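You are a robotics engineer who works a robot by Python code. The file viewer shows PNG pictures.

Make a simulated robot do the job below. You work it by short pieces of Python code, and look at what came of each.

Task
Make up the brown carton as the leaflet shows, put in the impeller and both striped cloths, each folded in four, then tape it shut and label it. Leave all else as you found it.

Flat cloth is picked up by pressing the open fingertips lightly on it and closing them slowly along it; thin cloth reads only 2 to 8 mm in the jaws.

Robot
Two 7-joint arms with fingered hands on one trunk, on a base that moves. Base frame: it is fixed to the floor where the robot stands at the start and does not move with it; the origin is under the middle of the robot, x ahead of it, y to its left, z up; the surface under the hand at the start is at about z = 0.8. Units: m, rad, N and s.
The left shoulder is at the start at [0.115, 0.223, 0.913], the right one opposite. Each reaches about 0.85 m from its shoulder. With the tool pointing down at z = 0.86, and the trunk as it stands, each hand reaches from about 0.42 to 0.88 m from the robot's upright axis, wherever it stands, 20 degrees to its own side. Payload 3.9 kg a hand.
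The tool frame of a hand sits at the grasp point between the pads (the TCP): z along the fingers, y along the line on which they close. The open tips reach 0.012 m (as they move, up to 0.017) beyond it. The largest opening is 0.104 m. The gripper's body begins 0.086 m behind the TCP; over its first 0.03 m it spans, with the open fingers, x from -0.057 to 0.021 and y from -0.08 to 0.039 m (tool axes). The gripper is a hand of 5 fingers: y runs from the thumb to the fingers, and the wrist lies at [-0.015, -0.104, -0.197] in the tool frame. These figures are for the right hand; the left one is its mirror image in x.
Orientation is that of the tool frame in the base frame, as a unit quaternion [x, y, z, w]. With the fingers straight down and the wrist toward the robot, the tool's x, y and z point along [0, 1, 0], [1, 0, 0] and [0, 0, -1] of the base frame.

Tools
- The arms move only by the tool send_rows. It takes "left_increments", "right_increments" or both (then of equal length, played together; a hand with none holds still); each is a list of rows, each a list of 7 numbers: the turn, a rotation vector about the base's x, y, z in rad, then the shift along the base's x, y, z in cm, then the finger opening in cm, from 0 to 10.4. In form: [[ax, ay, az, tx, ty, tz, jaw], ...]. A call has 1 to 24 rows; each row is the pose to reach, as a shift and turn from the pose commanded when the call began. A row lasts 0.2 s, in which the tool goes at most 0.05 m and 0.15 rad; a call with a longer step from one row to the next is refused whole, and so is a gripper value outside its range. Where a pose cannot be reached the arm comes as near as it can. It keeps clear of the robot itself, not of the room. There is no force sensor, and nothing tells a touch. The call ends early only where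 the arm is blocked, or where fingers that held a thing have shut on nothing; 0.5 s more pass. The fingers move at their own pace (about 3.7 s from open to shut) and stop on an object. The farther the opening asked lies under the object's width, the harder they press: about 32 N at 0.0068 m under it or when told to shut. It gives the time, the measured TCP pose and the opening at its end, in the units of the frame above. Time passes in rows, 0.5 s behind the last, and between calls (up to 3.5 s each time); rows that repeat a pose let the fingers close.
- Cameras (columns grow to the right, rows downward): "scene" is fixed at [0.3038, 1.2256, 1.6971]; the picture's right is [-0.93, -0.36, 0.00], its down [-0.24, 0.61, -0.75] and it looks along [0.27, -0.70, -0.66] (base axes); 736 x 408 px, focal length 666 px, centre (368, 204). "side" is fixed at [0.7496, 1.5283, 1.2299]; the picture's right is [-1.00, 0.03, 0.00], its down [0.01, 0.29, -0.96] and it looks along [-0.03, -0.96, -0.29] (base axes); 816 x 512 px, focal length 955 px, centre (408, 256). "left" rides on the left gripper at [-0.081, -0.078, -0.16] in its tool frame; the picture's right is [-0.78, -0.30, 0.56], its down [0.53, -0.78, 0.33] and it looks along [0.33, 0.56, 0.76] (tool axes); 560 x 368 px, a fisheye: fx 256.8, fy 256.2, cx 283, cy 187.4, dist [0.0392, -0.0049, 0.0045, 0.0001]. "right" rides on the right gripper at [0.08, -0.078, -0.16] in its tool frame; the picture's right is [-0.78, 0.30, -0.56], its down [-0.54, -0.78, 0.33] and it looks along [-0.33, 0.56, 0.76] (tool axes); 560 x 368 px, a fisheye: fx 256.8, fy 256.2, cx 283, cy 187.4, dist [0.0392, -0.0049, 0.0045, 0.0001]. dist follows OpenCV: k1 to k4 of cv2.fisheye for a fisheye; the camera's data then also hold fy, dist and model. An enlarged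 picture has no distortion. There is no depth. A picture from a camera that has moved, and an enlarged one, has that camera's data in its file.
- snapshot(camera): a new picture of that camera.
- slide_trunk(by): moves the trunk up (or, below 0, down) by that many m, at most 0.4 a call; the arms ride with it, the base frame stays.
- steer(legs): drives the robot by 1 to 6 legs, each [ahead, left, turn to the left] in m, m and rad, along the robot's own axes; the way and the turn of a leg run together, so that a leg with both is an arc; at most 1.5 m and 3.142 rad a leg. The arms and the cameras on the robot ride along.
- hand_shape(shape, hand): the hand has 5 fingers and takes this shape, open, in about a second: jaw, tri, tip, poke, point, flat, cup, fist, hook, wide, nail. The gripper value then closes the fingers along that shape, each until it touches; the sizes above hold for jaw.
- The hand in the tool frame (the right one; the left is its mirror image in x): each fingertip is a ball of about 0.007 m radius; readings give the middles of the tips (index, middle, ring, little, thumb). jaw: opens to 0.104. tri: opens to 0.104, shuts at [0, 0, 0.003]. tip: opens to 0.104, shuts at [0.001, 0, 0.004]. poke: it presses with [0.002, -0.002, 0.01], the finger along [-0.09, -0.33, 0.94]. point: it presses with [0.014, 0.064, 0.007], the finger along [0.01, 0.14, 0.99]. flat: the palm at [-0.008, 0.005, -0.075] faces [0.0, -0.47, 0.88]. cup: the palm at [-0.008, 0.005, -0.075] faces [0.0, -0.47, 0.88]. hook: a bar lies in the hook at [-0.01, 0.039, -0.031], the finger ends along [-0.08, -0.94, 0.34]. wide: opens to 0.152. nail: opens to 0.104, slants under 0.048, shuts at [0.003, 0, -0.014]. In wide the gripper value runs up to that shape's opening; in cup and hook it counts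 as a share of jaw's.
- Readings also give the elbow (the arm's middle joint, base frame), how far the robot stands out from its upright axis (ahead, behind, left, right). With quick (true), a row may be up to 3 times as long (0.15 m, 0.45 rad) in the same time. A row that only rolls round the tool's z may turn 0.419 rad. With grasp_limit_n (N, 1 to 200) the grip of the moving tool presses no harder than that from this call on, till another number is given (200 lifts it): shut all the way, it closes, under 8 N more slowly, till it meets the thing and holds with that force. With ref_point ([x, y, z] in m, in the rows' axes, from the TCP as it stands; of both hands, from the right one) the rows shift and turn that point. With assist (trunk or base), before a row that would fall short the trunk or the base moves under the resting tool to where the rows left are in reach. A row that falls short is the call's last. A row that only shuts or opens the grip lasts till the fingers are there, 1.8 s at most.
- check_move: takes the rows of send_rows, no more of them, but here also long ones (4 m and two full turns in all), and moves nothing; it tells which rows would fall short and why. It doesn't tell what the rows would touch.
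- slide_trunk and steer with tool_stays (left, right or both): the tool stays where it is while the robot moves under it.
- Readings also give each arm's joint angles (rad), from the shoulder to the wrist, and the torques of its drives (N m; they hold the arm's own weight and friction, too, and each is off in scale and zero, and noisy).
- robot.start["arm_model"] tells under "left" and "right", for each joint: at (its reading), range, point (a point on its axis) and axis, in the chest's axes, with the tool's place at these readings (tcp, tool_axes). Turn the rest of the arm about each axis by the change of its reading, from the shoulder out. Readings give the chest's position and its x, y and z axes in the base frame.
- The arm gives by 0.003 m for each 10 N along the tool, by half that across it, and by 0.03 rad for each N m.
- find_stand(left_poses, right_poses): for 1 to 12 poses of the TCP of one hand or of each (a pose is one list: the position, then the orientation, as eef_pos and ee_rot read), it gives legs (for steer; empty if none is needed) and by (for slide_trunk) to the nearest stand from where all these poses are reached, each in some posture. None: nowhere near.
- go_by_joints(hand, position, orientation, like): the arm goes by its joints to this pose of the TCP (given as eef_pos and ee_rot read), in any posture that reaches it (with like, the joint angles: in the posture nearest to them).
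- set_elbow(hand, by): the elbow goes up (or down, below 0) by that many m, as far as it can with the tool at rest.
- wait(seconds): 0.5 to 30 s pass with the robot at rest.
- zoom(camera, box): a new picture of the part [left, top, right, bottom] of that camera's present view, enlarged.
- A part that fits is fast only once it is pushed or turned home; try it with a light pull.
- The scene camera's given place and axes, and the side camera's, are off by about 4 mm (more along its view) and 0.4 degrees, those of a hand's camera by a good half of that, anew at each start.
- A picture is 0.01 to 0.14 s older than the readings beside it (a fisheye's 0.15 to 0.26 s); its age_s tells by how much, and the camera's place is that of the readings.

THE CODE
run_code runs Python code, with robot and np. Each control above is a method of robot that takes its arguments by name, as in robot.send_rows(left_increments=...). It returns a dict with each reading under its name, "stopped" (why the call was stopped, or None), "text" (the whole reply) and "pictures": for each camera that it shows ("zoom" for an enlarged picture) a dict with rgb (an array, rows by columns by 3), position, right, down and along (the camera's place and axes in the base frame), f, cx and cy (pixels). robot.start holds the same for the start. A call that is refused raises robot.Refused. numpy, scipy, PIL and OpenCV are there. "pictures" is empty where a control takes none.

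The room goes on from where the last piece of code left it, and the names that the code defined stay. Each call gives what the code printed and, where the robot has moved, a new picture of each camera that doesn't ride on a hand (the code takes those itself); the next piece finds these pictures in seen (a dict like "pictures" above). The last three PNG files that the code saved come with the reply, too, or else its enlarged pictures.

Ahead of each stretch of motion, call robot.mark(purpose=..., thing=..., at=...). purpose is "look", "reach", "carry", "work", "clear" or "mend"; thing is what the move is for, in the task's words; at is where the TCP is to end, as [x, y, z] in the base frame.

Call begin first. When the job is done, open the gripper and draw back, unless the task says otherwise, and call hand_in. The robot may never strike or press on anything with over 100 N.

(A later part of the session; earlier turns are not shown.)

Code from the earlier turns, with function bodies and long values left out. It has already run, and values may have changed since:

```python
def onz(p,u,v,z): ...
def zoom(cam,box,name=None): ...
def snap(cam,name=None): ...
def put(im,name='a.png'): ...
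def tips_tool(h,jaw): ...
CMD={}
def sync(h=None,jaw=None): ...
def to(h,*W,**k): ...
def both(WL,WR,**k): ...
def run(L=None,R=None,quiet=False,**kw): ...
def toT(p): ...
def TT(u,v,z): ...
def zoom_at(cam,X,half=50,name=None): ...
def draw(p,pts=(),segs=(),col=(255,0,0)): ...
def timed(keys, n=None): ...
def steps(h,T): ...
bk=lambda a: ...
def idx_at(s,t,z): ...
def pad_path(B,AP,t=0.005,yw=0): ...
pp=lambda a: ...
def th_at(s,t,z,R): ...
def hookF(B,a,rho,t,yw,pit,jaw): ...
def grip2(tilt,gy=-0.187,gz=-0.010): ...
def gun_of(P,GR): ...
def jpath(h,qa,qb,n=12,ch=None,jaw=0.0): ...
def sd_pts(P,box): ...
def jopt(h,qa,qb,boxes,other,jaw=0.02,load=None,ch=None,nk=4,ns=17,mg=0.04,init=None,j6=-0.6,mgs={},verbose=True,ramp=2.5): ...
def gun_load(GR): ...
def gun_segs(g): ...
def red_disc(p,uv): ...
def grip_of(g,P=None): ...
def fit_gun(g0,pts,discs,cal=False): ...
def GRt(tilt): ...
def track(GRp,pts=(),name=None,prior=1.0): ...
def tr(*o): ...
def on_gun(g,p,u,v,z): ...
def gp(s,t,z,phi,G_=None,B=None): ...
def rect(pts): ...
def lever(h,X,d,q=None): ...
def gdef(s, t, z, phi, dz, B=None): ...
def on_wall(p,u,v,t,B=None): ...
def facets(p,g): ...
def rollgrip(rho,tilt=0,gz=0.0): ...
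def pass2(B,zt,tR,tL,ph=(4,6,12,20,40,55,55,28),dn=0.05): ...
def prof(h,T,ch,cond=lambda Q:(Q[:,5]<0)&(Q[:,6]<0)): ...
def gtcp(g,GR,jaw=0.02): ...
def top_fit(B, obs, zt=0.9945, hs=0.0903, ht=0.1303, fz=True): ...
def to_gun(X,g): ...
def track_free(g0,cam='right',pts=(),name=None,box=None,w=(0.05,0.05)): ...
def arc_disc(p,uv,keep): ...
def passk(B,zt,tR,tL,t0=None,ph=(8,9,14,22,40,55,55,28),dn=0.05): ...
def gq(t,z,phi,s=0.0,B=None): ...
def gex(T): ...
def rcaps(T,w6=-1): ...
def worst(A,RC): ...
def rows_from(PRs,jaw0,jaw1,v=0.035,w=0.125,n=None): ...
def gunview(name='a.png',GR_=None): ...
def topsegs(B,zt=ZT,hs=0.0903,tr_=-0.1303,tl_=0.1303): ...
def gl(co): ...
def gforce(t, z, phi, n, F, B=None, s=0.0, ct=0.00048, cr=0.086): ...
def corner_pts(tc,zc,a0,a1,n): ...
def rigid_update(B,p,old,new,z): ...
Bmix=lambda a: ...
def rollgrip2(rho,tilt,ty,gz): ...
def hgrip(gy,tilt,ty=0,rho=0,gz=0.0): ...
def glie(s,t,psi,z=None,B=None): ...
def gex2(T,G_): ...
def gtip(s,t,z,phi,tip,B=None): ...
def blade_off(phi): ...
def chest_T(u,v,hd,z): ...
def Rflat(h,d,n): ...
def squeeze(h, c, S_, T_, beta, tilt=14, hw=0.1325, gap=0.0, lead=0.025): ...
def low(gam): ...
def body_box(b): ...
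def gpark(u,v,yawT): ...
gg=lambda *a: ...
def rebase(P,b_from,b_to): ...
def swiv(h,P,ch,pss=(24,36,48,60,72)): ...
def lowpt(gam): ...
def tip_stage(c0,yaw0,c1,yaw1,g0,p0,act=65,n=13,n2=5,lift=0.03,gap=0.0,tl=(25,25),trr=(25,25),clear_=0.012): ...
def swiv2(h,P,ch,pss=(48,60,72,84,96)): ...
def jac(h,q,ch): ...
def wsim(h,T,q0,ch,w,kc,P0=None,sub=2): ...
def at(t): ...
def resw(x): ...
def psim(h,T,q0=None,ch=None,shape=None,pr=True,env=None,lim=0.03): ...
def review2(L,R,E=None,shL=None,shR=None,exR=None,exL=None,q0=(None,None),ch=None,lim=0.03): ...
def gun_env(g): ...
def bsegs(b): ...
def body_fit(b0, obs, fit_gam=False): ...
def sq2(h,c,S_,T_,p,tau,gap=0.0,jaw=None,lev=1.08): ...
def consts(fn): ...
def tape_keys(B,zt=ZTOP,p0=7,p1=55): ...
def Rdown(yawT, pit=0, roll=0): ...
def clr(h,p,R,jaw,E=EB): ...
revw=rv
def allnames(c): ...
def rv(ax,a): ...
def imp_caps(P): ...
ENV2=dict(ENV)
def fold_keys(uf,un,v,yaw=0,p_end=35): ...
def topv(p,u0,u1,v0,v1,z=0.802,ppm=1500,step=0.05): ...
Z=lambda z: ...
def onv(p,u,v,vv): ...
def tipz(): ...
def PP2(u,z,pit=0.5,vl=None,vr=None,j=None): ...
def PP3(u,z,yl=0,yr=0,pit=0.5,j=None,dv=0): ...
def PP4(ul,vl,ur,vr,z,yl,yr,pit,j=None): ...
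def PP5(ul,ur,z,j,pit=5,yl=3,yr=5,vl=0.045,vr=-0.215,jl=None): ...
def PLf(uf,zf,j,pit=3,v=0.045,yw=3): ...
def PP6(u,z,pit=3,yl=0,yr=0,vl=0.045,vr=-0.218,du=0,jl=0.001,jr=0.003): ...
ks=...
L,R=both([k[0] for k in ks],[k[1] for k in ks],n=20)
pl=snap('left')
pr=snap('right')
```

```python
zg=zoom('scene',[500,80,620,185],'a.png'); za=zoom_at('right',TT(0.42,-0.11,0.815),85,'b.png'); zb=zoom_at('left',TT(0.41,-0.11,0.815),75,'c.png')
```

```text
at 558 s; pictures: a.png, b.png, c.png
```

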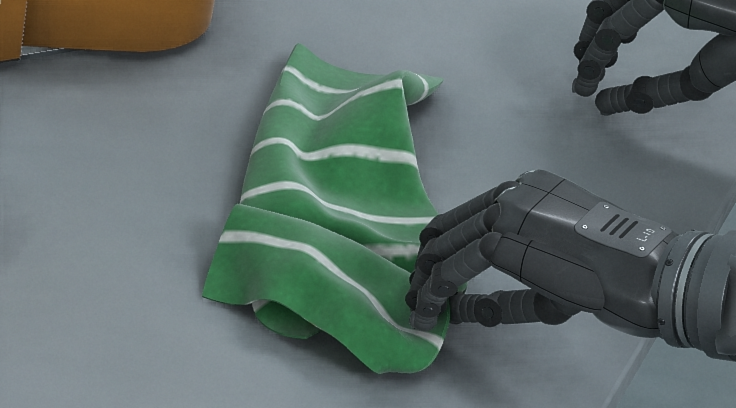

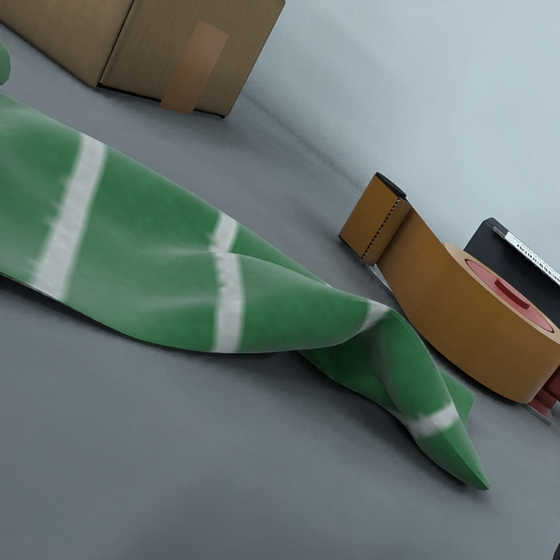

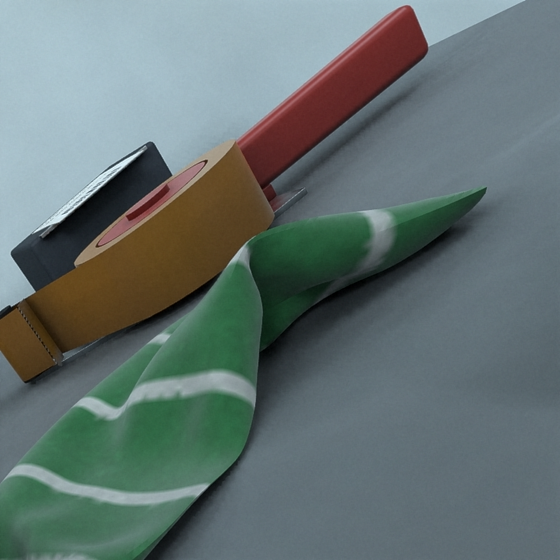

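```python
P6=tr((za,386,306),(zb,246,250),(zg,402,80)); Ptip=tr((za,488,489),(zb,486,188),(zg,443,79)); P7=tr((za,447,416),(zb,388,236),(zg,426,92)); P5=tr((za,228,350),(zb,254,400),(zg,417,160))
for n,x in dict(P6=P6,P7=P7,tip=Ptip,P5=P5).items(): print(n,np.round(toT(x),4))
print('far corner',np.round(toT(onz(zg,297,44,0.81)),3), np.round(toT(tr((za,474,398),(zg,297,44))),3))
zz=zoom_at('scene',P7,16); put(draw(zz,[P6,P7,Ptip]),'a.png')
zz=zoom_at('right',P7,35); put(draw(zz,[P6,P7,Ptip]),'b.png')
zz=zoom_at('left',P7,28); put(draw(zz,[P6,P7,Ptip]),'c.png')
```

```text
P6 [ 0.383  -0.1221  0.845 ]
P7 [ 0.3773 -0.1619  0.8205]
tip [ 0.3763 -0.1948  0.8101]
P5 [ 0.355  -0.0909  0.8095]
far corner [ 0.47  -0.183  0.81 ] [ 0.469 -0.178  0.813]
at 558 s; pictures: a.png, b.png, c.png
```

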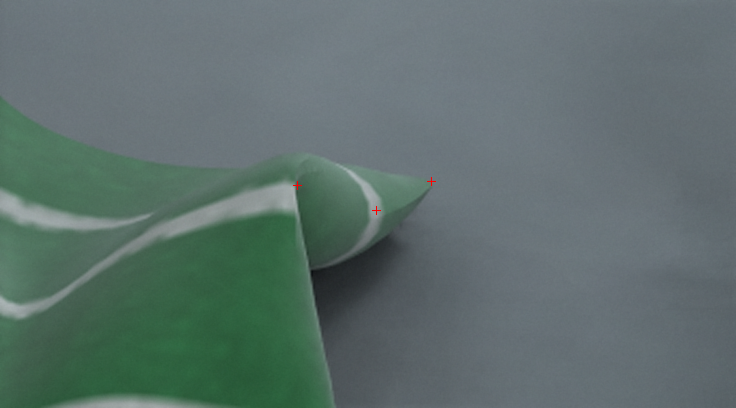

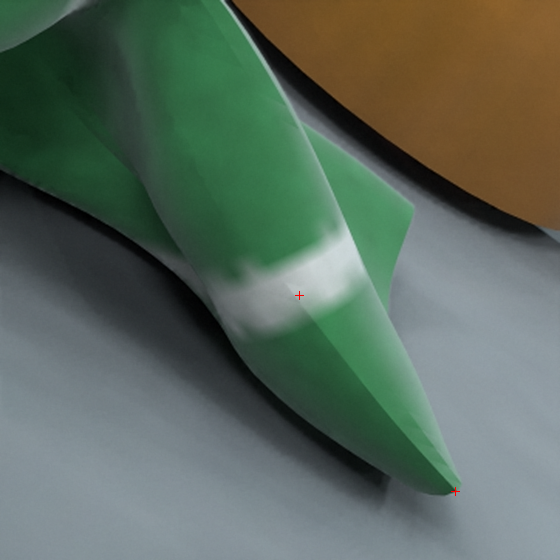

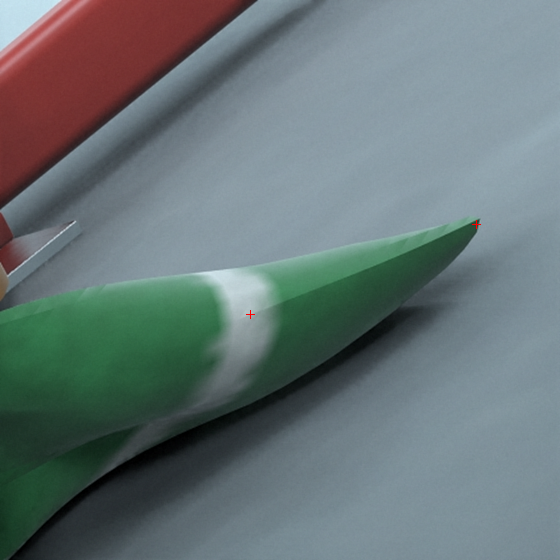

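```python
robot.mark(purpose='mend',thing='green striped cloth',at=[float(x) for x in TT(0.395,-0.163,0.822)])
R40=Rdown(0,40)
R=timed([(0,CMD['right']),(4,(TT(0.315,-0.19,0.845),R40,0.022)),(8,(TT(0.355,-0.164,0.84),R40,0.042)),(10,(TT(0.38,-0.163,0.833),R40,0.042)),(12,(TT(0.395,-0.163,0.8315),R40,0.042))])
sl,sr,dm=revw(None,R,ENV2)
r=run(None,R); tipz()
za=zoom_at('right',TT(0.39,-0.163,0.82),80,'b.png'); zb=zoom_at('left',TT(0.39,-0.163,0.82),45,'c.png')
```

```text
right n 12 ikerr 0.0000 margin 0.52 (J4 row 0) elbow z min 1.006 q [ 0.95  0.45 -1.59  1.59 -0.47 -1.19  1.78] {'table': (0.003, 11)}
 arms 0.059 row 5 chest 0.150 steps None [0.015, 0.03]
  table [('L', 0.007, 0), ('R', 0.003, 11)]
  near: 
left p [ 0.2887 -0.0162  0.8237] err mm [ 0.7  0.5 -0.3] deg [ 0.2 -0.2 -0.2] w 0.0052 q [-0.098, 0.251, -0.323, 2.021, -0.243, -0.613, 0.45]
right p [ 0.3514 -0.2431  0.8308] err mm [ 0.2  0.3 -0.7] deg [-0.2  0.1  0.1] w 0.0432 q [0.988, 0.456, -1.644, 1.602, -0.445, -1.211, 1.805]
left z idx/mid/ring/thumb [0.8254 0.8253 0.8258 0.8197] u [0.293  0.2933 0.2918 0.2821] v [0.0383 0.0558 0.073  0.0457] w 0.0052
right z idx/mid/ring/thumb [0.8459 0.8462 0.8493 0.8107] u [0.4193 0.4195 0.4178 0.3741] v [-0.156  -0.1738 -0.1905 -0.1632] w 0.0432
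at 560 s; pictures: scene, side, b.png, c.png
```

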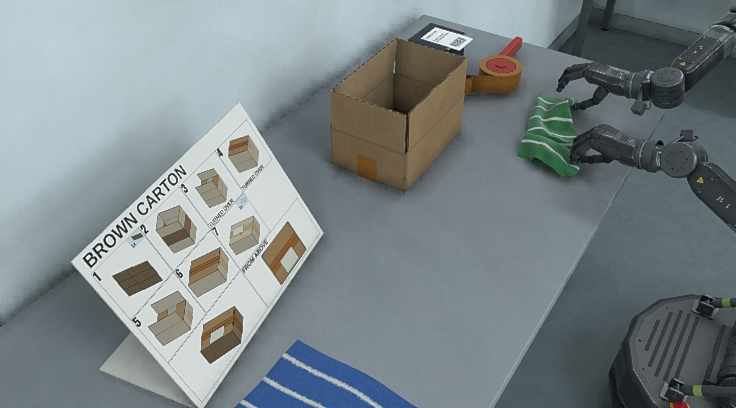

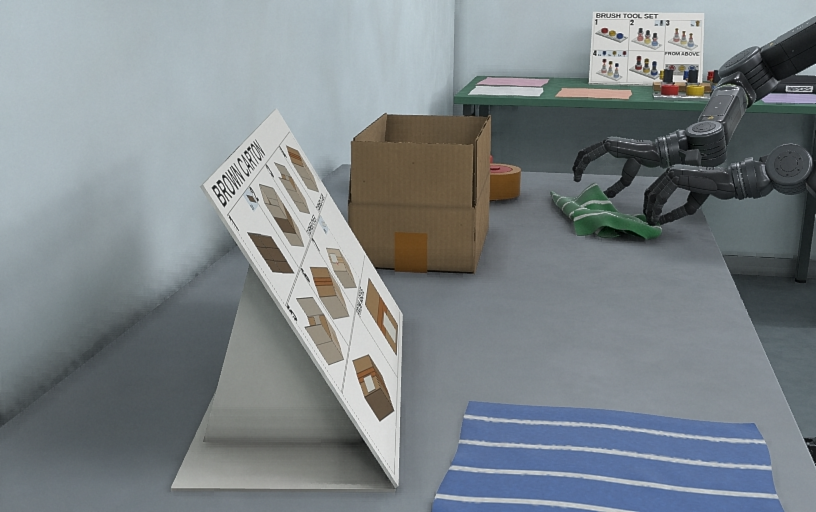

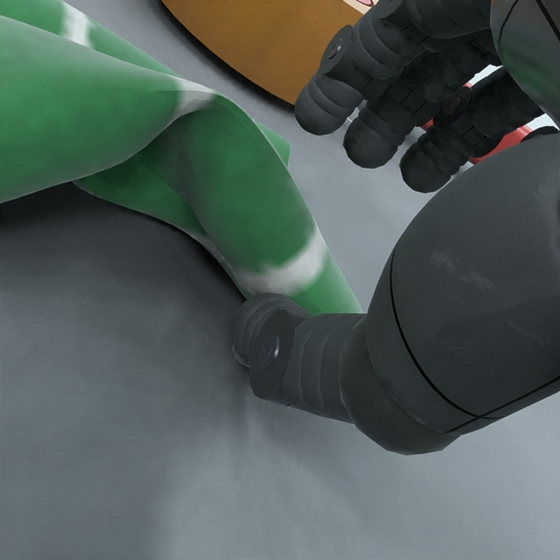

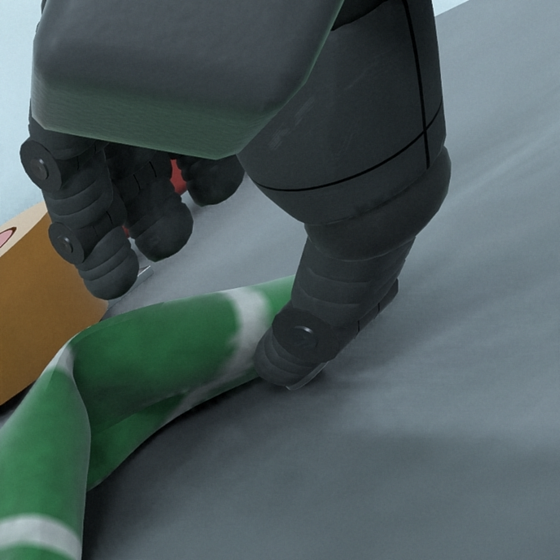

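```python
def PTh(h,ut,v,zt,j,pit,yw=0):
    R_=Rdown(yw,pit); t=tips_tool(h,j)[4]
    return (TT(ut,v,zt)-R_@t,R_,j)
R=timed([(0,CMD['right']),(4,PTh('right',0.375,-0.162,0.8115,0.032,16)),(7,PTh('right',0.380,-0.162,0.8115,0.02,12)),(9,PTh('right',0.384,-0.162,0.8115,0.013,12))])
R+=[PTh('right',0.389,-0.162,0.812,0.001,12)]*2
print(steps('right',R))
r=run(None,R); tipz()
za=zoom_at('right',TT(0.39,-0.163,0.82),80,'a.png')
R=[PTh('right',0.389,-0.162-dv,z,0.001,12) for z,dv in ((0.82,0),(0.835,0.003),(0.85,0.006))]
r=run(None,R); tipz()
za=zoom_at('right',TT(0.39,-0.163,0.84),100,'b.png'); zb=zoom_at('left',TT(0.39,-0.163,0.83),55,'c.png')
```

```text
(np.float64(0.004), np.float64(0.142))
left p [ 0.289  -0.0162  0.8235] err mm [ 1.   0.5 -0.5] deg [ 0.2 -0.1 -0.2] w 0.0052 q [-0.098, 0.251, -0.323, 2.021, -0.243, -0.613, 0.45]
right p [ 0.3538 -0.2432  0.8153] err mm [ 0.7 -0.4 -1.4] deg [ 0.   0.2 -0. ] w 0.01 q [1.134, 0.429, -1.555, 1.52, 0.29, -1.114, 1.426]
left z idx/mid/ring/thumb [0.8252 0.8251 0.8256 0.8195] u [0.2933 0.2936 0.2921 0.2824] v [0.0384 0.0558 0.073  0.0457] w 0.0052
right z idx/mid/ring/thumb [0.8134 0.8152 0.8176 0.8143] u [0.408  0.4094 0.4066 0.3937] v [-0.1566 -0.1735 -0.1908 -0.1611] w 0.01
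left p [ 0.289  -0.0163  0.8235] err mm [ 1.   0.4 -0.5] deg [ 0.2 -0.1 -0.2] w 0.0052 q [-0.098, 0.253, -0.323, 2.023, -0.243, -0.616, 0.45]
right p [ 0.3523 -0.2492  0.8535] err mm [ 0.5 -0.6 -1.2] deg [ 0.   0.2 -0.1] w 0.0096 q [1.201, 0.469, -1.539, 1.602, 0.363, -1.169, 1.396]
left z idx/mid/ring/thumb [0.8252 0.8251 0.8256 0.8195] u [0.2933 0.2936 0.2921 0.2824] v [0.0383 0.0557 0.0729 0.0457] w 0.0052
right z idx/mid/ring/thumb [0.8534 0.8534 0.8547 0.8525] u [0.4083 0.4092 0.4038 0.3935] v [-0.1641 -0.1797 -0.1967 -0.1673] w 0.0096
at 565 s; pictures: scene, side, a.png, b.png, c.png
```

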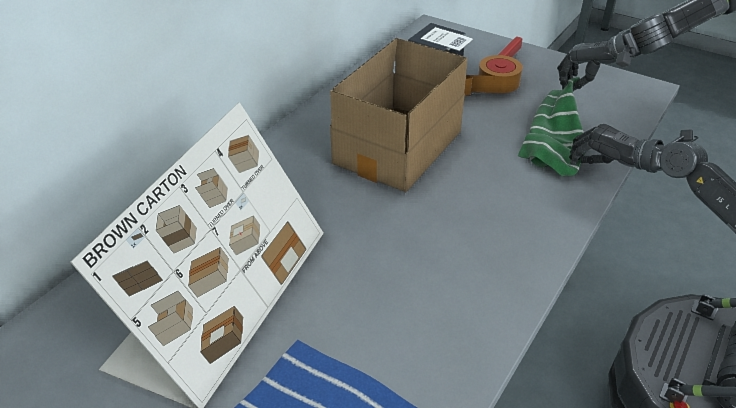

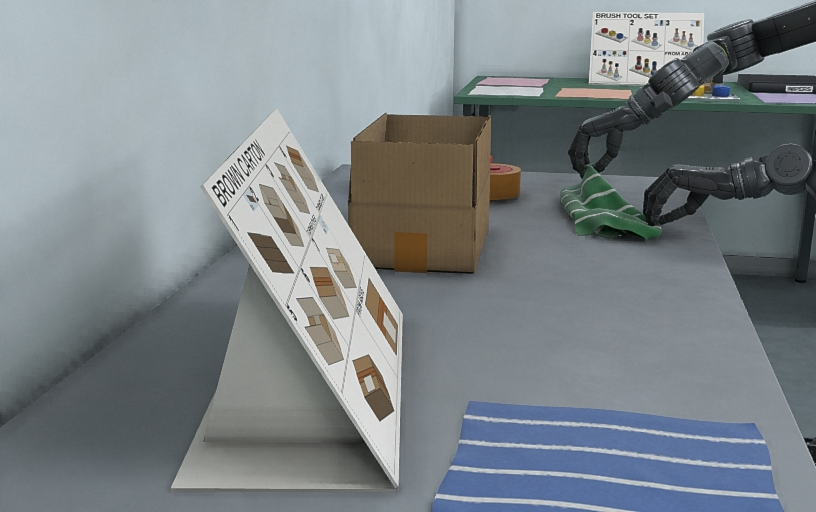

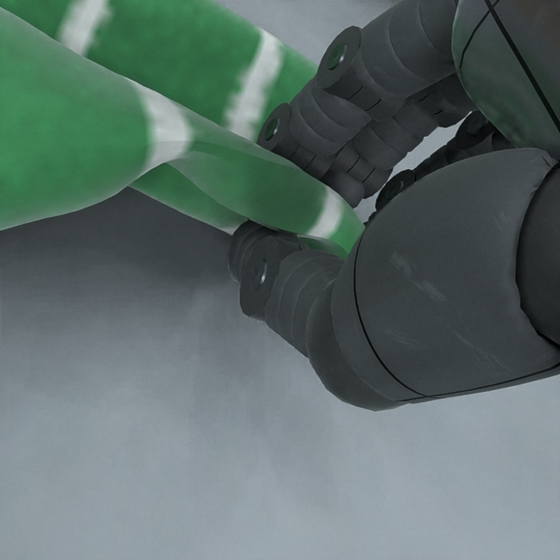

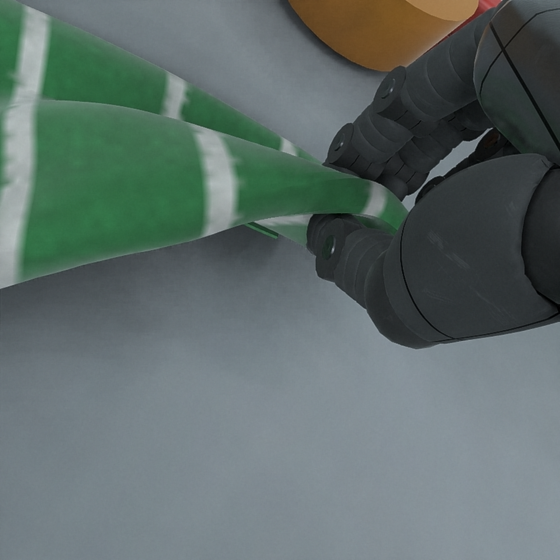

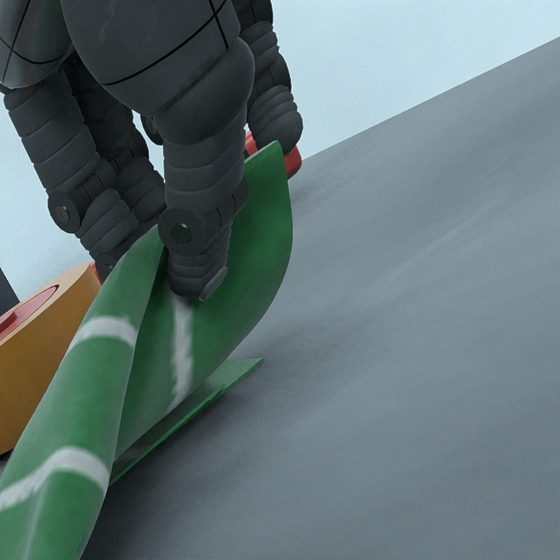

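```python
robot.mark(purpose='work',thing='green striped cloth',at=[float(x) for x in TT(0.45,-0.21,0.98)])
def PP6(u,z,pit=3,yl=0,yr=0,vl=0.045,vr=-0.21,du=0,jl=0.001,jr=0.001):
    return (TT(u,vl,z),Rdown(yl,pit),jl),(TT(u+du,vr,z),Rdown(yr,pit),jr)
ks=[PP6(0.36,0.91,15,-12,du=0.06,vr=-0.195),PP6(0.45,0.985,3,-20)]
L,R=both([k[0] for k in ks],[k[1] for k in ks],n=13)
print([round(np.linalg.norm(a[0]-b[0]),3) for a,b in zip(L,R)])
sl,sr,dm=revw(L,R,ENV2)
r=run(L,R); tipz()
zs=zoom_at('side',TT(0.43,0,0.91),75,'c.png'); zg=zoom('scene',[440,10,680,170],'a.png'); pl=snap('left'); pr=snap('right'); put(np.hstack([pl['rgb'],pr['rgb']]),'b.png')
```

```text
[np.float64(0.243), np.float64(0.244), np.float64(0.245), np.float64(0.247), np.float64(0.249), np.float64(0.25), np.float64(0.251), np.float64(0.252), np.float64(0.253), np.float64(0.254), np.float64(0.254), np.float64(0.255), np.float64(0.255)]
left n 13 ikerr 0.0000 margin 0.47 (J4 row 2) elbow z min 0.872 q [ 0.98  0.23 -0.41  1.37  0.53 -1.48  0.06] {'table': (0.015, 0)}
right n 13 ikerr 0.0000 margin 0.76 (J6 row 12) elbow z min 1.075 q [ 1.45  0.47 -1.37  1.4   0.85 -1.25  0.97] {}
 arms 0.094 row 12 chest 0.155 steps [0.023, 0.071] [0.015, 0.038]
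  near: table:L 0.015@0
left p [ 0.4502 -0.0518  0.984 ] err mm [ 0.9  0.1 -1. ] deg [ 0.1  0.1 -0.1] w 0.0052 q [0.97, 0.229, -0.407, 1.386, 0.524, -1.485, 0.059]
right p [ 0.3953 -0.3015  0.9838] err mm [ 0.4 -0.5 -1.2] deg [-0.2  0.2 -0.1] w 0.0096 q [1.478, 0.483, -1.426, 1.417, 0.874, -1.234, 1.004]
left z idx/mid/ring/thumb [0.981  0.982  0.9844 0.9824] u [0.4563 0.4604 0.4633 0.446 ] v [0.0367 0.0536 0.0705 0.0466] w 0.0052
right z idx/mid/ring/thumb [0.982  0.9819 0.9841 0.9834] u [0.4613 0.4622 0.4571 0.4466] v [-0.206  -0.2216 -0.2387 -0.2093] w 0.0096
at 569 s; pictures: scene, side, c.png, a.png, b.png
```

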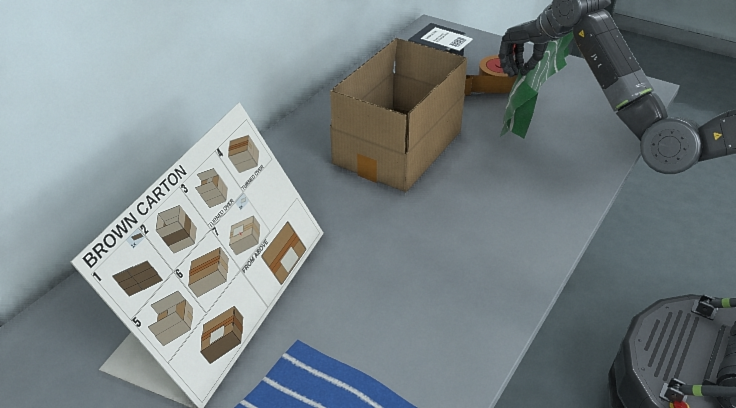

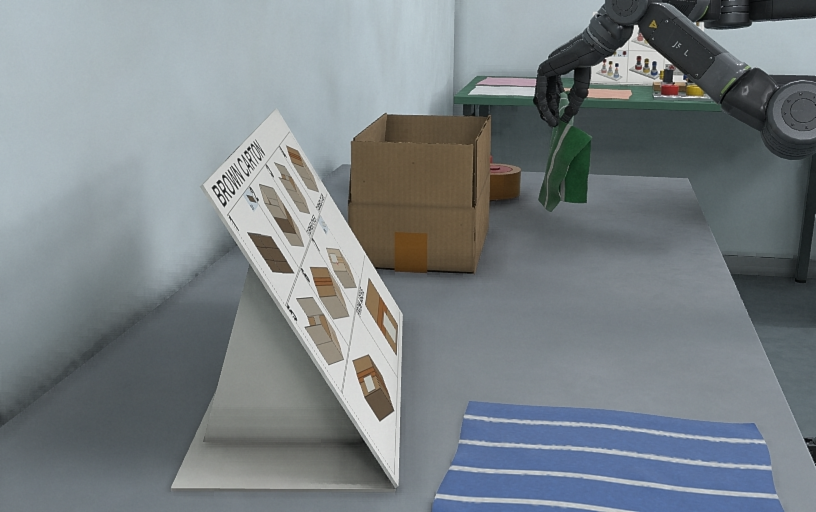

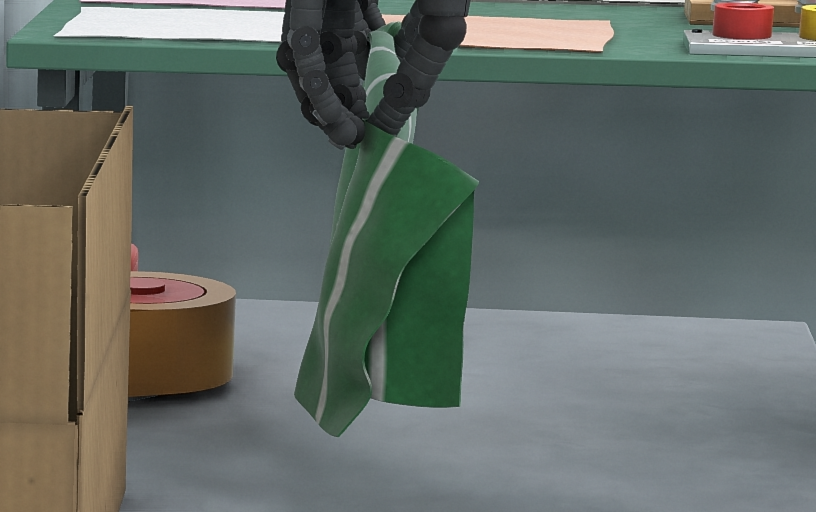

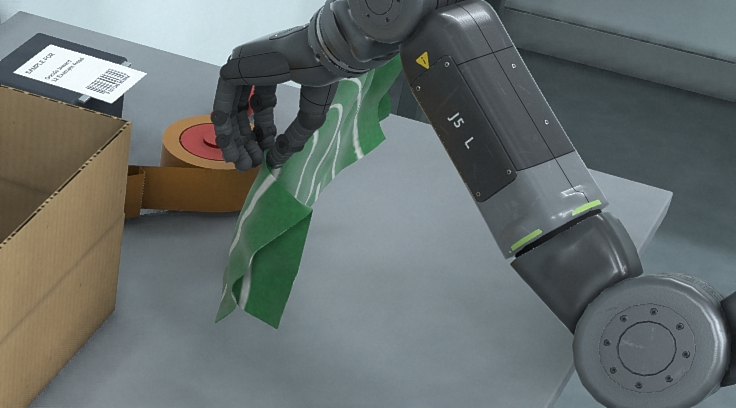

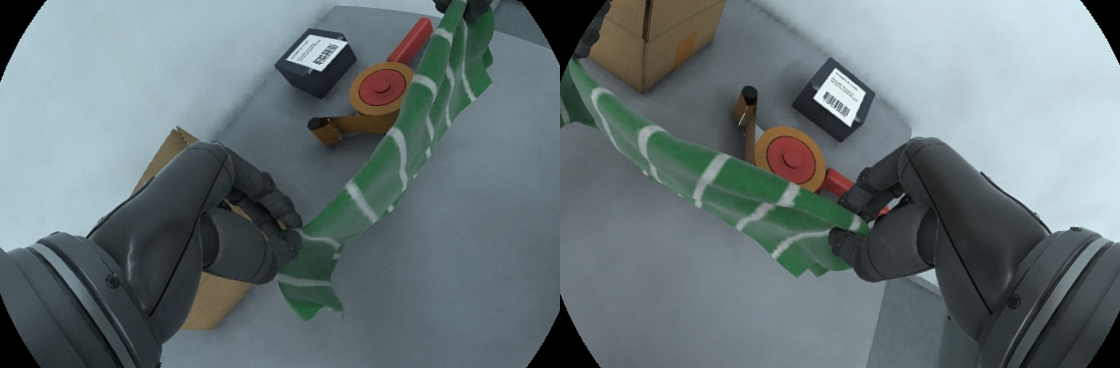

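```python
za=zoom_at('left',TT(0.45,-0.15,0.91),85,'a.png'); zb=zoom_at('right',TT(0.45,-0.02,0.91),110,'b.png')
```

```text
at 569 s; pictures: a.png, b.png
```

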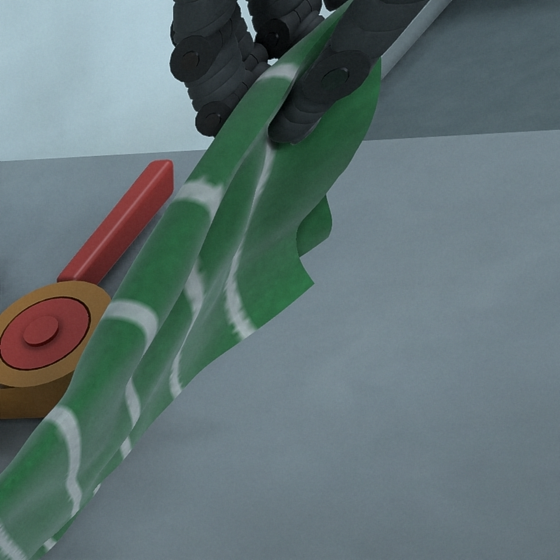

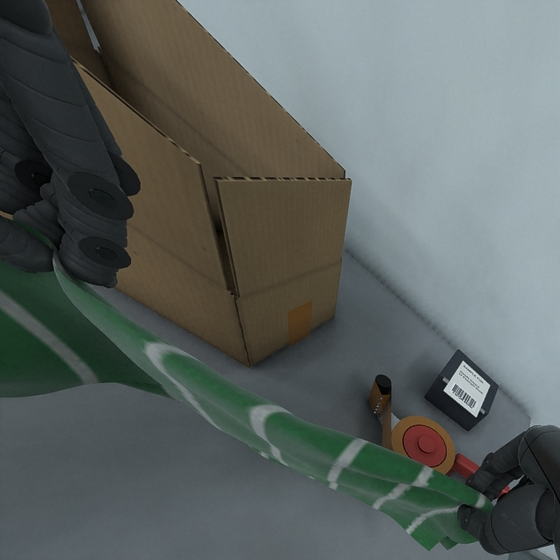

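```python
def PP7(u,dv,z,pit,yl,dz=-0.008):
    return (TT(u,0.045+dv,z),Rdown(yl,pit),0.001),(TT(u,-0.213+dv,z+dz),Rdown(0,pit),0.001)
ks=[PP7(0.462,0.012,0.965,3,-20),PP7(0.445,0.002,0.945,4,-20),PP7(0.41,-0.018,0.92,7,-20),PP7(0.365,-0.032,0.883,14,-18),PP7(0.32,-0.036,0.846,26,-12,-0.004),PP7(0.293,-0.036,0.826,33,-6,0)]
L,R=both([k[0] for k in ks],[k[1] for k in ks],n=20)
sl,sr,dm=revw(L,R,ENV2)
r=run(L,R); tipz()
zs=zoom_at('side',TT(0.36,0,0.83),55,'c.png'); zg=zoom('scene',[480,60,700,200],'a.png'); pl=snap('left'); pr=snap('right'); put(np.hstack([pl['rgb'],pr['rgb']]),'b.png')
```

```text
left n 20 ikerr 0.0000 margin 0.52 (J4 row 17) elbow z min 0.866 q [-0.04  0.16 -0.41  1.99 -0.38 -0.73  0.52] {'table': (0.011, 19)}
right n 20 ikerr 0.0000 margin 0.49 (J4 row 19) elbow z min 1.022 q [ 0.82  0.8  -1.58  2.02 -0.45 -1.26  1.73] {'table': (0.011, 19)}
 arms 0.076 row 19 chest 0.156 steps [0.017, 0.053] [0.016, 0.05]
  near: table:L 0.011@19, table:R 0.011@19
left p [ 0.2881 -0.0534  0.8253] err mm [-0.1  0.2 -0.7] deg [-0.  -0.1 -0. ] w 0.0048 q [-0.012, 0.215, -0.452, 1.99, -0.403, -0.749, 0.599]
right p [ 0.2333 -0.3061  0.8251] err mm [ 0.1 -0.4 -0.9] deg [-0.   0.3 -0.2] w 0.0096 q [0.869, 0.803, -1.625, 2.021, -0.435, -1.269, 1.752]
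left z idx/mid/ring/thumb [0.8268 0.8248 0.8266 0.8214] u [0.3006 0.301  0.2978 0.2893] v [0.0021 0.02   0.037  0.0091] w 0.0048
right z idx/mid/ring/thumb [0.8289 0.8293 0.8286 0.8228] u [0.3034 0.3043 0.2988 0.29  ] v [-0.245  -0.2606 -0.2777 -0.2483] w 0.0096
at 574 s; pictures: scene, side, c.png, a.png, b.png
```

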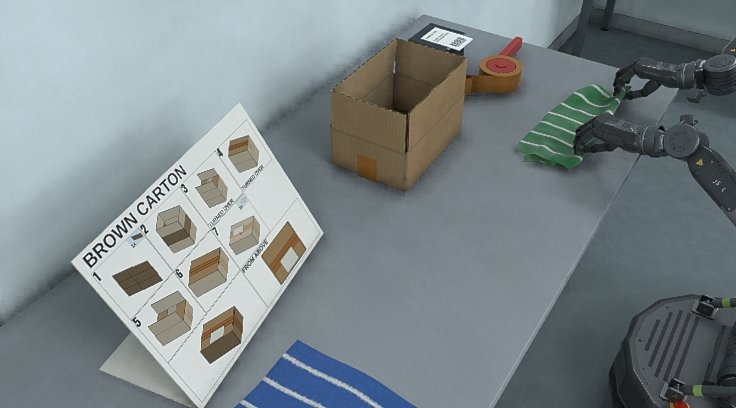

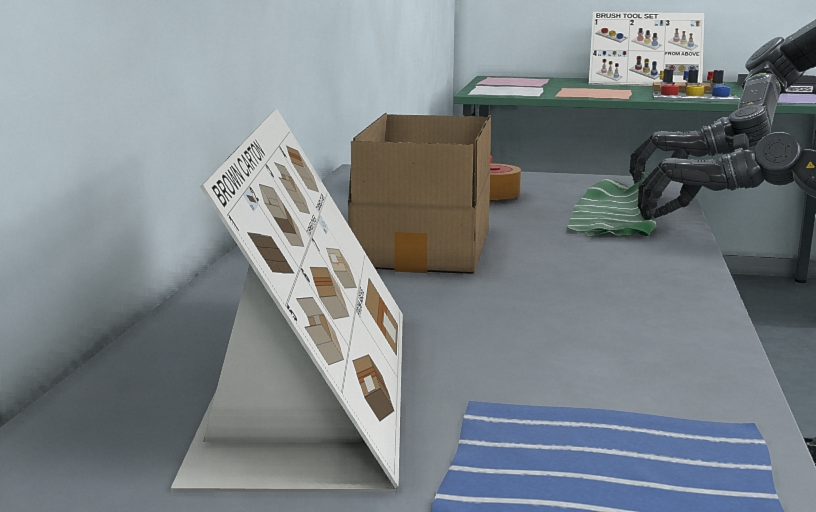

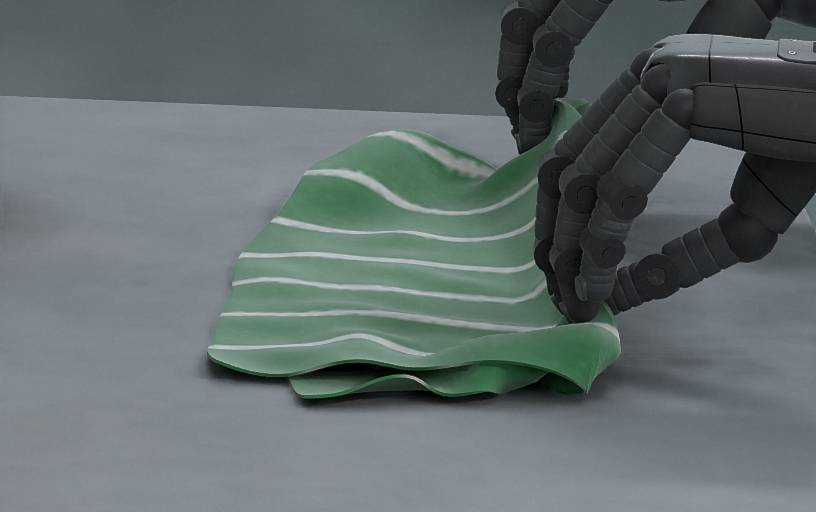

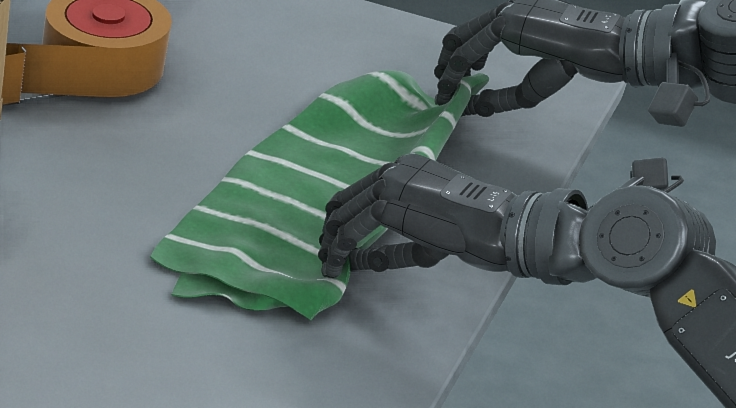

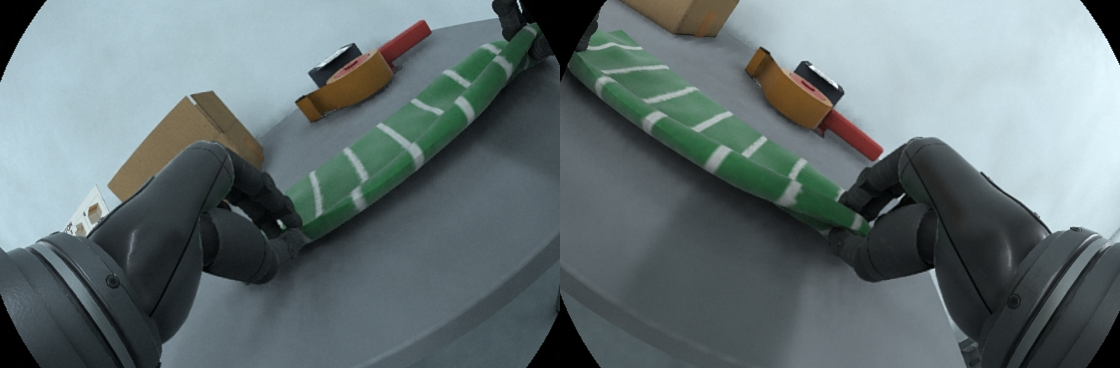

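```python
robot.mark(purpose='clear',thing='green striped cloth',at=[float(x) for x in TT(0.33,-0.13,0.90)])
cl,cr=CMD['left'],CMD['right']
def rel_(c,du,dz,j,R_=None): return (c[0]+TT(du,0,dz),c[1] if R_ is None else R_,j)
L=timed([(0,cl),(3,rel_(cl,-0.008,0.002,0.018)),(6,rel_(cl,-0.03,0.008,0.034)),(9,rel_(cl,-0.04,0.045,0.045,Rdown(-6,25))),(15,(TT(0.28,0.12,0.96),Rdown(-10,12),0.05)),(22,(TT(0.30,0.20,1.02),Rdown(-10,10),0.05))])
R=timed([(0,cr),(3,rel_(cr,-0.008,0.002,0.018)),(6,rel_(cr,-0.03,0.008,0.034)),(9,rel_(cr,-0.04,0.045,0.05,Rdown(5,25))),(16,(TT(0.31,-0.17,0.91),Rdown(50,8),0.085)),(22,(TT(0.355,-0.10,0.90),Rdown(88,0),0.104))])
sl,sr,dm=revw(L,R,ENV2)
r=run(L,R); tipz()
zs=zoom_at('side',TT(0.36,0,0.83),55,'c.png'); zg=zoom('scene',[480,60,700,200]); pr=snap('right'); put(topv(zg,0.24,0.50,-0.33,0.14,z=0.806,ppm=1900,step=0.02),'a.png'); put(topv(pr,0.24,0.50,-0.33,0.14,z=0.806,ppm=1900,step=0.02),'b.png')
```

```text
left n 22 ikerr 0.0000 margin 0.24 (J4 row 11) elbow z min 0.868 q [ 0.54  0.62 -0.01  2.09  0.72 -1.66  0.19] {'table': (0.008, 2)}
right n 22 ikerr 0.0000 margin 0.25 (J4 row 9) elbow z min 1.024 q [ 1.45  0.34 -1.62  1.15  1.98 -0.97 -0.91] {'table': (0.008, 2)}
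 arms 0.076 row 1 chest 0.120 steps [0.03, 0.058] [0.019, 0.148]
  near: table:L 0.008@3, table:R 0.008@3
left p [0.3357 0.132  1.0194] err mm [-0.   0.5 -0.6] deg [ 0.1 -0.1 -0.1] w 0.0492 q [0.536, 0.572, 0.028, 2.107, 0.686, -1.7, 0.155]
right p [ 0.3255 -0.1735  0.8984] err mm [-0.  -0.2 -1.6] deg [-0.1  0.   0. ] w 0.0968 q [1.484, 0.351, -1.684, 1.173, 2.033, -0.93, -0.913]
left z idx/mid/ring/thumb [1.0208 1.0216 1.0249 1.0106] u [0.3308 0.3336 0.3357 0.2684] v [0.1892 0.2053 0.2231 0.2063] w 0.0492
right z idx/mid/ring/thumb [0.8953 0.8947 0.8988 0.8964] u [0.351  0.368  0.3852 0.3525] v [-0.0415 -0.0417 -0.0409 -0.1585] w 0.0968
at 582 s; pictures: scene, side, c.png, a.png, b.png
```

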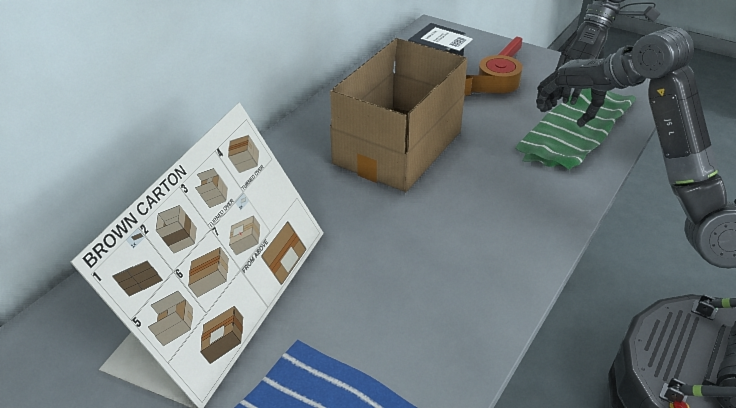

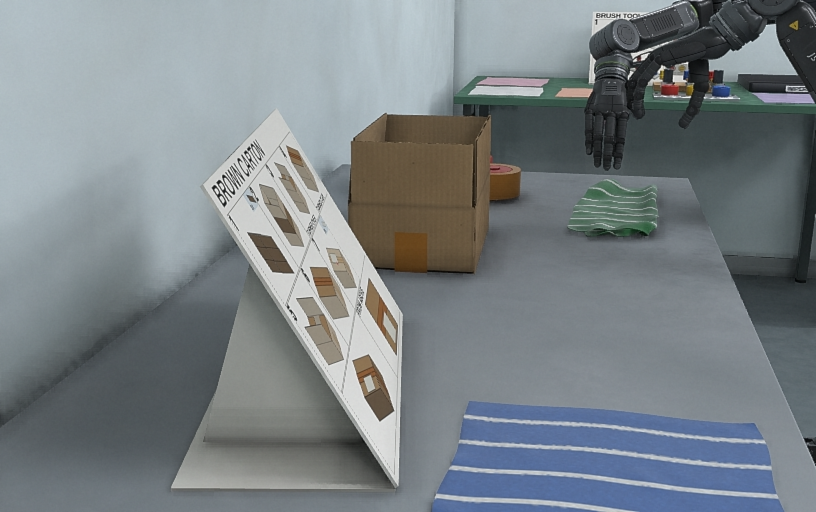

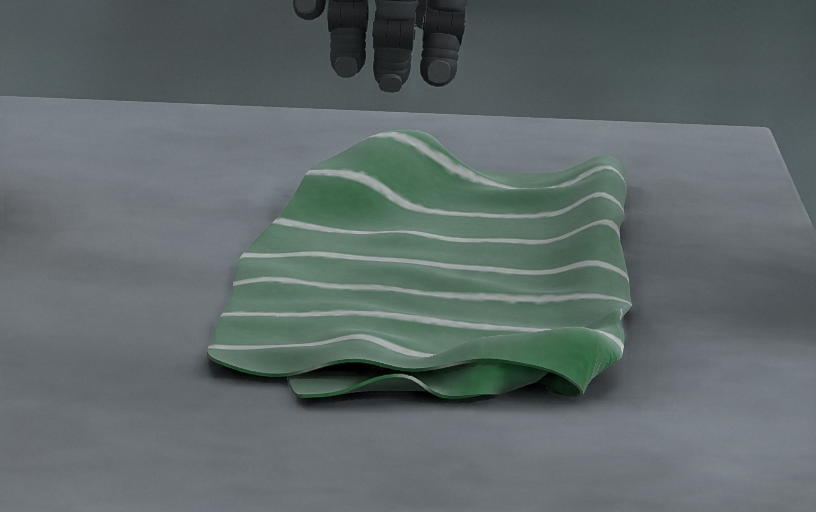

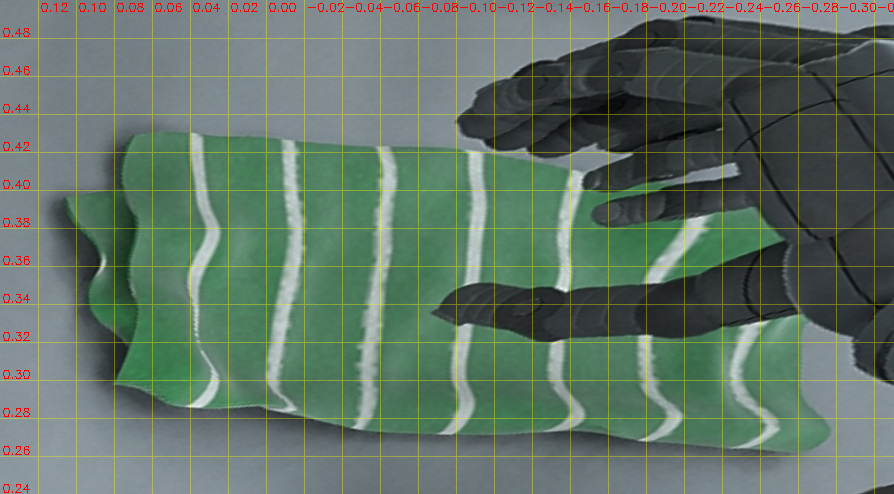

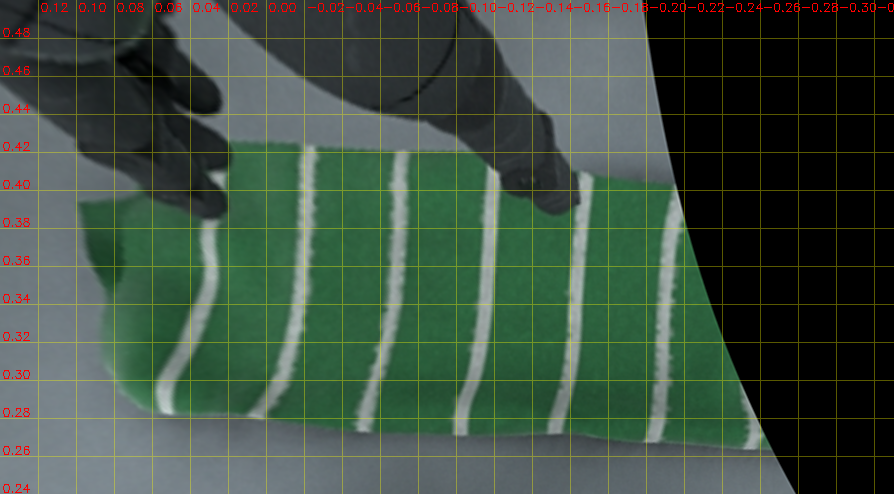

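```python
robot.mark(purpose='reach',thing='green striped cloth',at=[float(x) for x in TT(0.343,-0.108,0.813)])
yw=85; Rm=Rdown(yw,1.5); dy=TT(np.cos(np.radians(yw)),np.sin(np.radians(yw)),0); C0=TT(0.343,-0.108,0)
R=to('right',(C0+Z(0.83),Rm,0.104),n=4)+[(C0+Z(z),Rm,0.104) for z in (0.82,0.815,0.8125)]
r=run(None,R); tipz()
pr=zoom_at('right',C0+Z(0.81),130,'a.png')
robot.mark(purpose='work',thing='green striped cloth',at=[float(x) for x in C0+dy*0.022+Z(0.813)])
js=np.linspace(0.099,0.059,9)
R=[(C0+dy*(0.104-j)/2+Z(0.8128),Rdown(yw,p),j) for j,p in zip(js,np.linspace(1.5,1.8,9))]
try: r=run(None,R)
except RuntimeError: pass
tipz()
pr=zoom_at('right',C0+Z(0.81),130,'b.png'); zg=zoom_at('scene',C0+Z(0.82),40,'c.png')
```

```text
left p [0.3356 0.132  1.0197] err mm [-0.1  0.5 -0.3] deg [ 0.1 -0.1 -0.1] w 0.0492 q [0.538, 0.572, 0.028, 2.107, 0.686, -1.7, 0.155]
right p [ 0.3126 -0.1782  0.8125] err mm [0.5 0.4 0. ] deg [-0.1  0.   0.1] w 0.0968 q [1.326, 0.363, -1.707, 1.148, 1.995, -0.78, -0.969]
left z idx/mid/ring/thumb [1.0211 1.0219 1.0252 1.0109] u [0.3307 0.3335 0.3356 0.2683] v [0.1891 0.2053 0.2231 0.2063] w 0.0492
right z idx/mid/ring/thumb [0.8109 0.8103 0.8145 0.8096] u [0.3425 0.3594 0.3767 0.3384] v [-0.0487 -0.0497 -0.0499 -0.1678] w 0.0968
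left p [0.3358 0.1319 1.0195] err mm [ 0.1  0.4 -0.5] deg [ 0.1 -0.1 -0.1] w 0.0492 q [0.538, 0.572, 0.026, 2.105, 0.684, -1.698, 0.155]
right p [ 0.3192 -0.1587  0.8131] err mm [ 0.4 -1.6  0.3] deg [-0.8  0.   0. ] w 0.05 q [1.34, 0.305, -1.731, 1.11, 2.004, -0.766, -0.948]
left z idx/mid/ring/thumb [1.0209 1.0217 1.025  1.0107] u [0.3309 0.3337 0.3359 0.2685] v [0.1891 0.2053 0.223  0.2063] w 0.0492
right z idx/mid/ring/thumb [0.8098 0.8107 0.8135 0.8105] u [0.3429 0.3602 0.3759 0.3424] v [-0.0516 -0.0546 -0.055  -0.1112] w 0.05
at 589 s; pictures: scene, side, a.png, b.png, c.png
```

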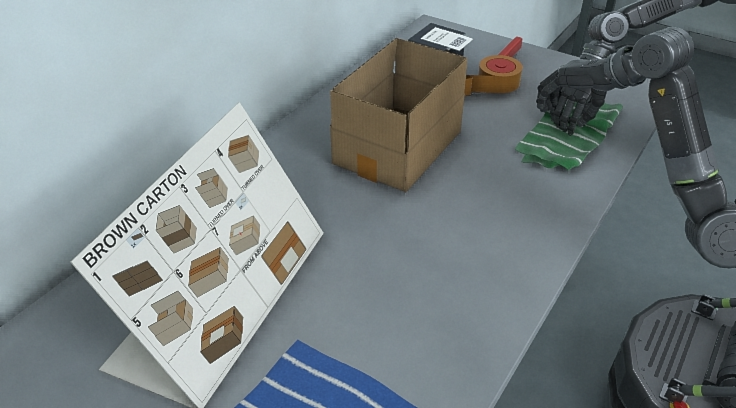

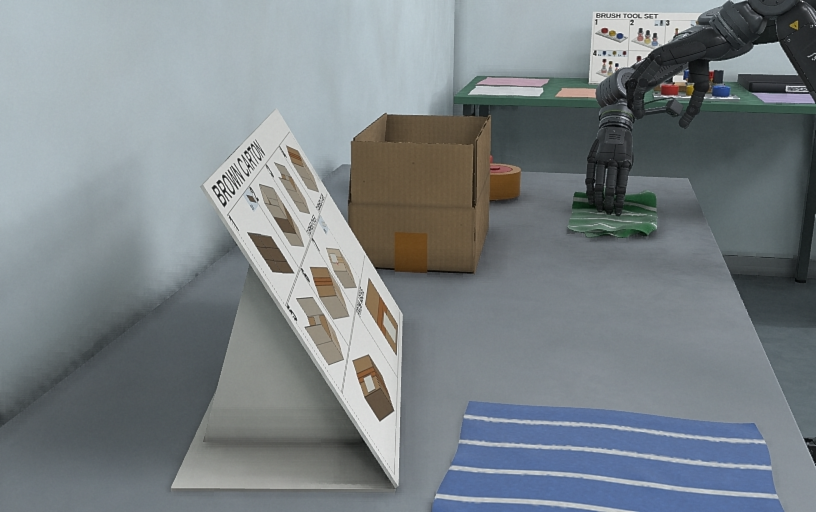

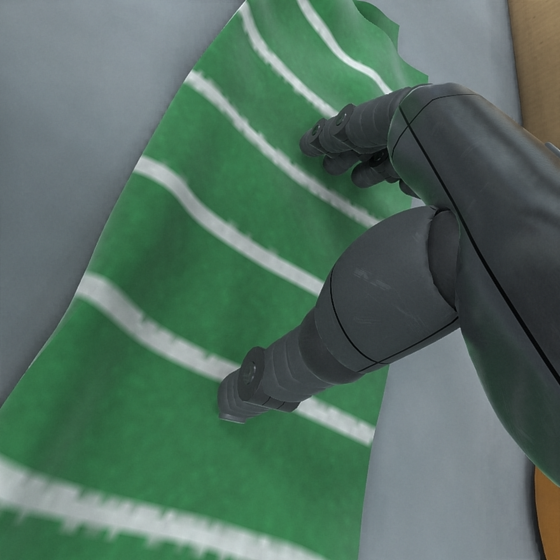

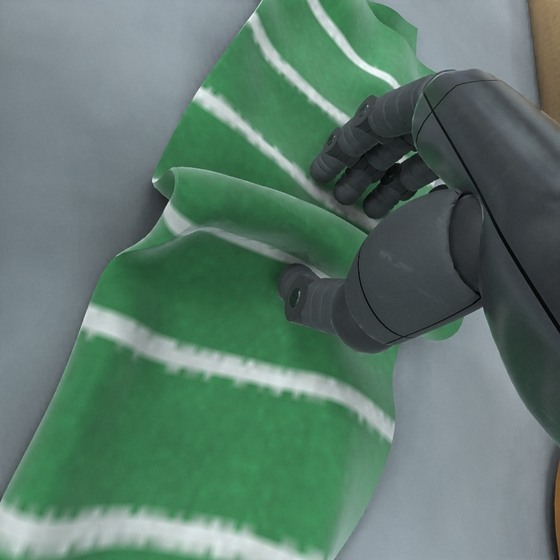

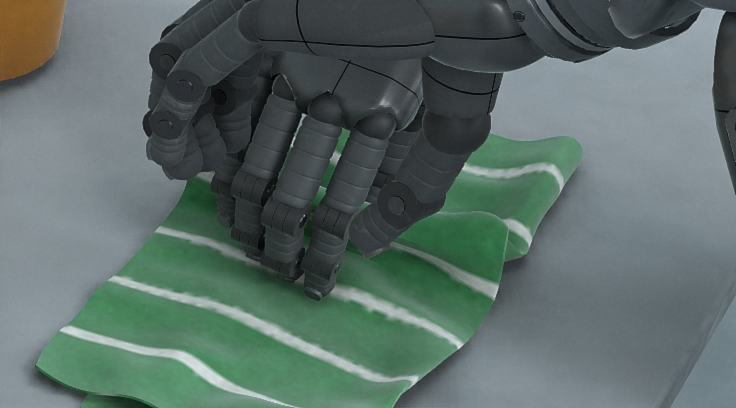

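```python
js=np.linspace(0.054,0.014,9)
R=[(C0+dy*(0.104-j)/2+Z(z),Rdown(yw,p),j) for j,p,z in zip(js,np.linspace(1.8,3.0,9),np.linspace(0.8135,0.8155,9))]
try: r=run(None,R)
except RuntimeError: sync('right',0.014)
tipz()
pr=zoom_at('right',C0+dy*0.04+Z(0.81),130,'b.png'); zg=zoom_at('scene',C0+Z(0.82),40,'c.png'); pl=zoom_at('left',C0+Z(0.82),45,'a.png')
```

```text
left p [0.3358 0.1321 1.0194] err mm [ 0.1  0.6 -0.6] deg [ 0.1 -0.1 -0.1] w 0.0492 q [0.538, 0.572, 0.028, 2.107, 0.684, -1.698, 0.155]
right p [ 0.3251 -0.1358  0.8148] err mm [-0.4 -0.2 -0.7] deg [-0.2 -0.1  0. ] w 0.0168 q [1.325, 0.262, -1.707, 1.079, 2.002, -0.756, -0.948]
left z idx/mid/ring/thumb [1.0208 1.0216 1.0249 1.0106] u [0.3309 0.3336 0.3358 0.2684] v [0.1893 0.2055 0.2232 0.2065] w 0.0492
right z idx/mid/ring/thumb [0.8115 0.8123 0.8155 0.8113] u [0.3417 0.3588 0.3754 0.3451] v [-0.0471 -0.0469 -0.0521 -0.0779] w 0.0168
at 592 s; pictures: scene, side, b.png, c.png, a.png
```

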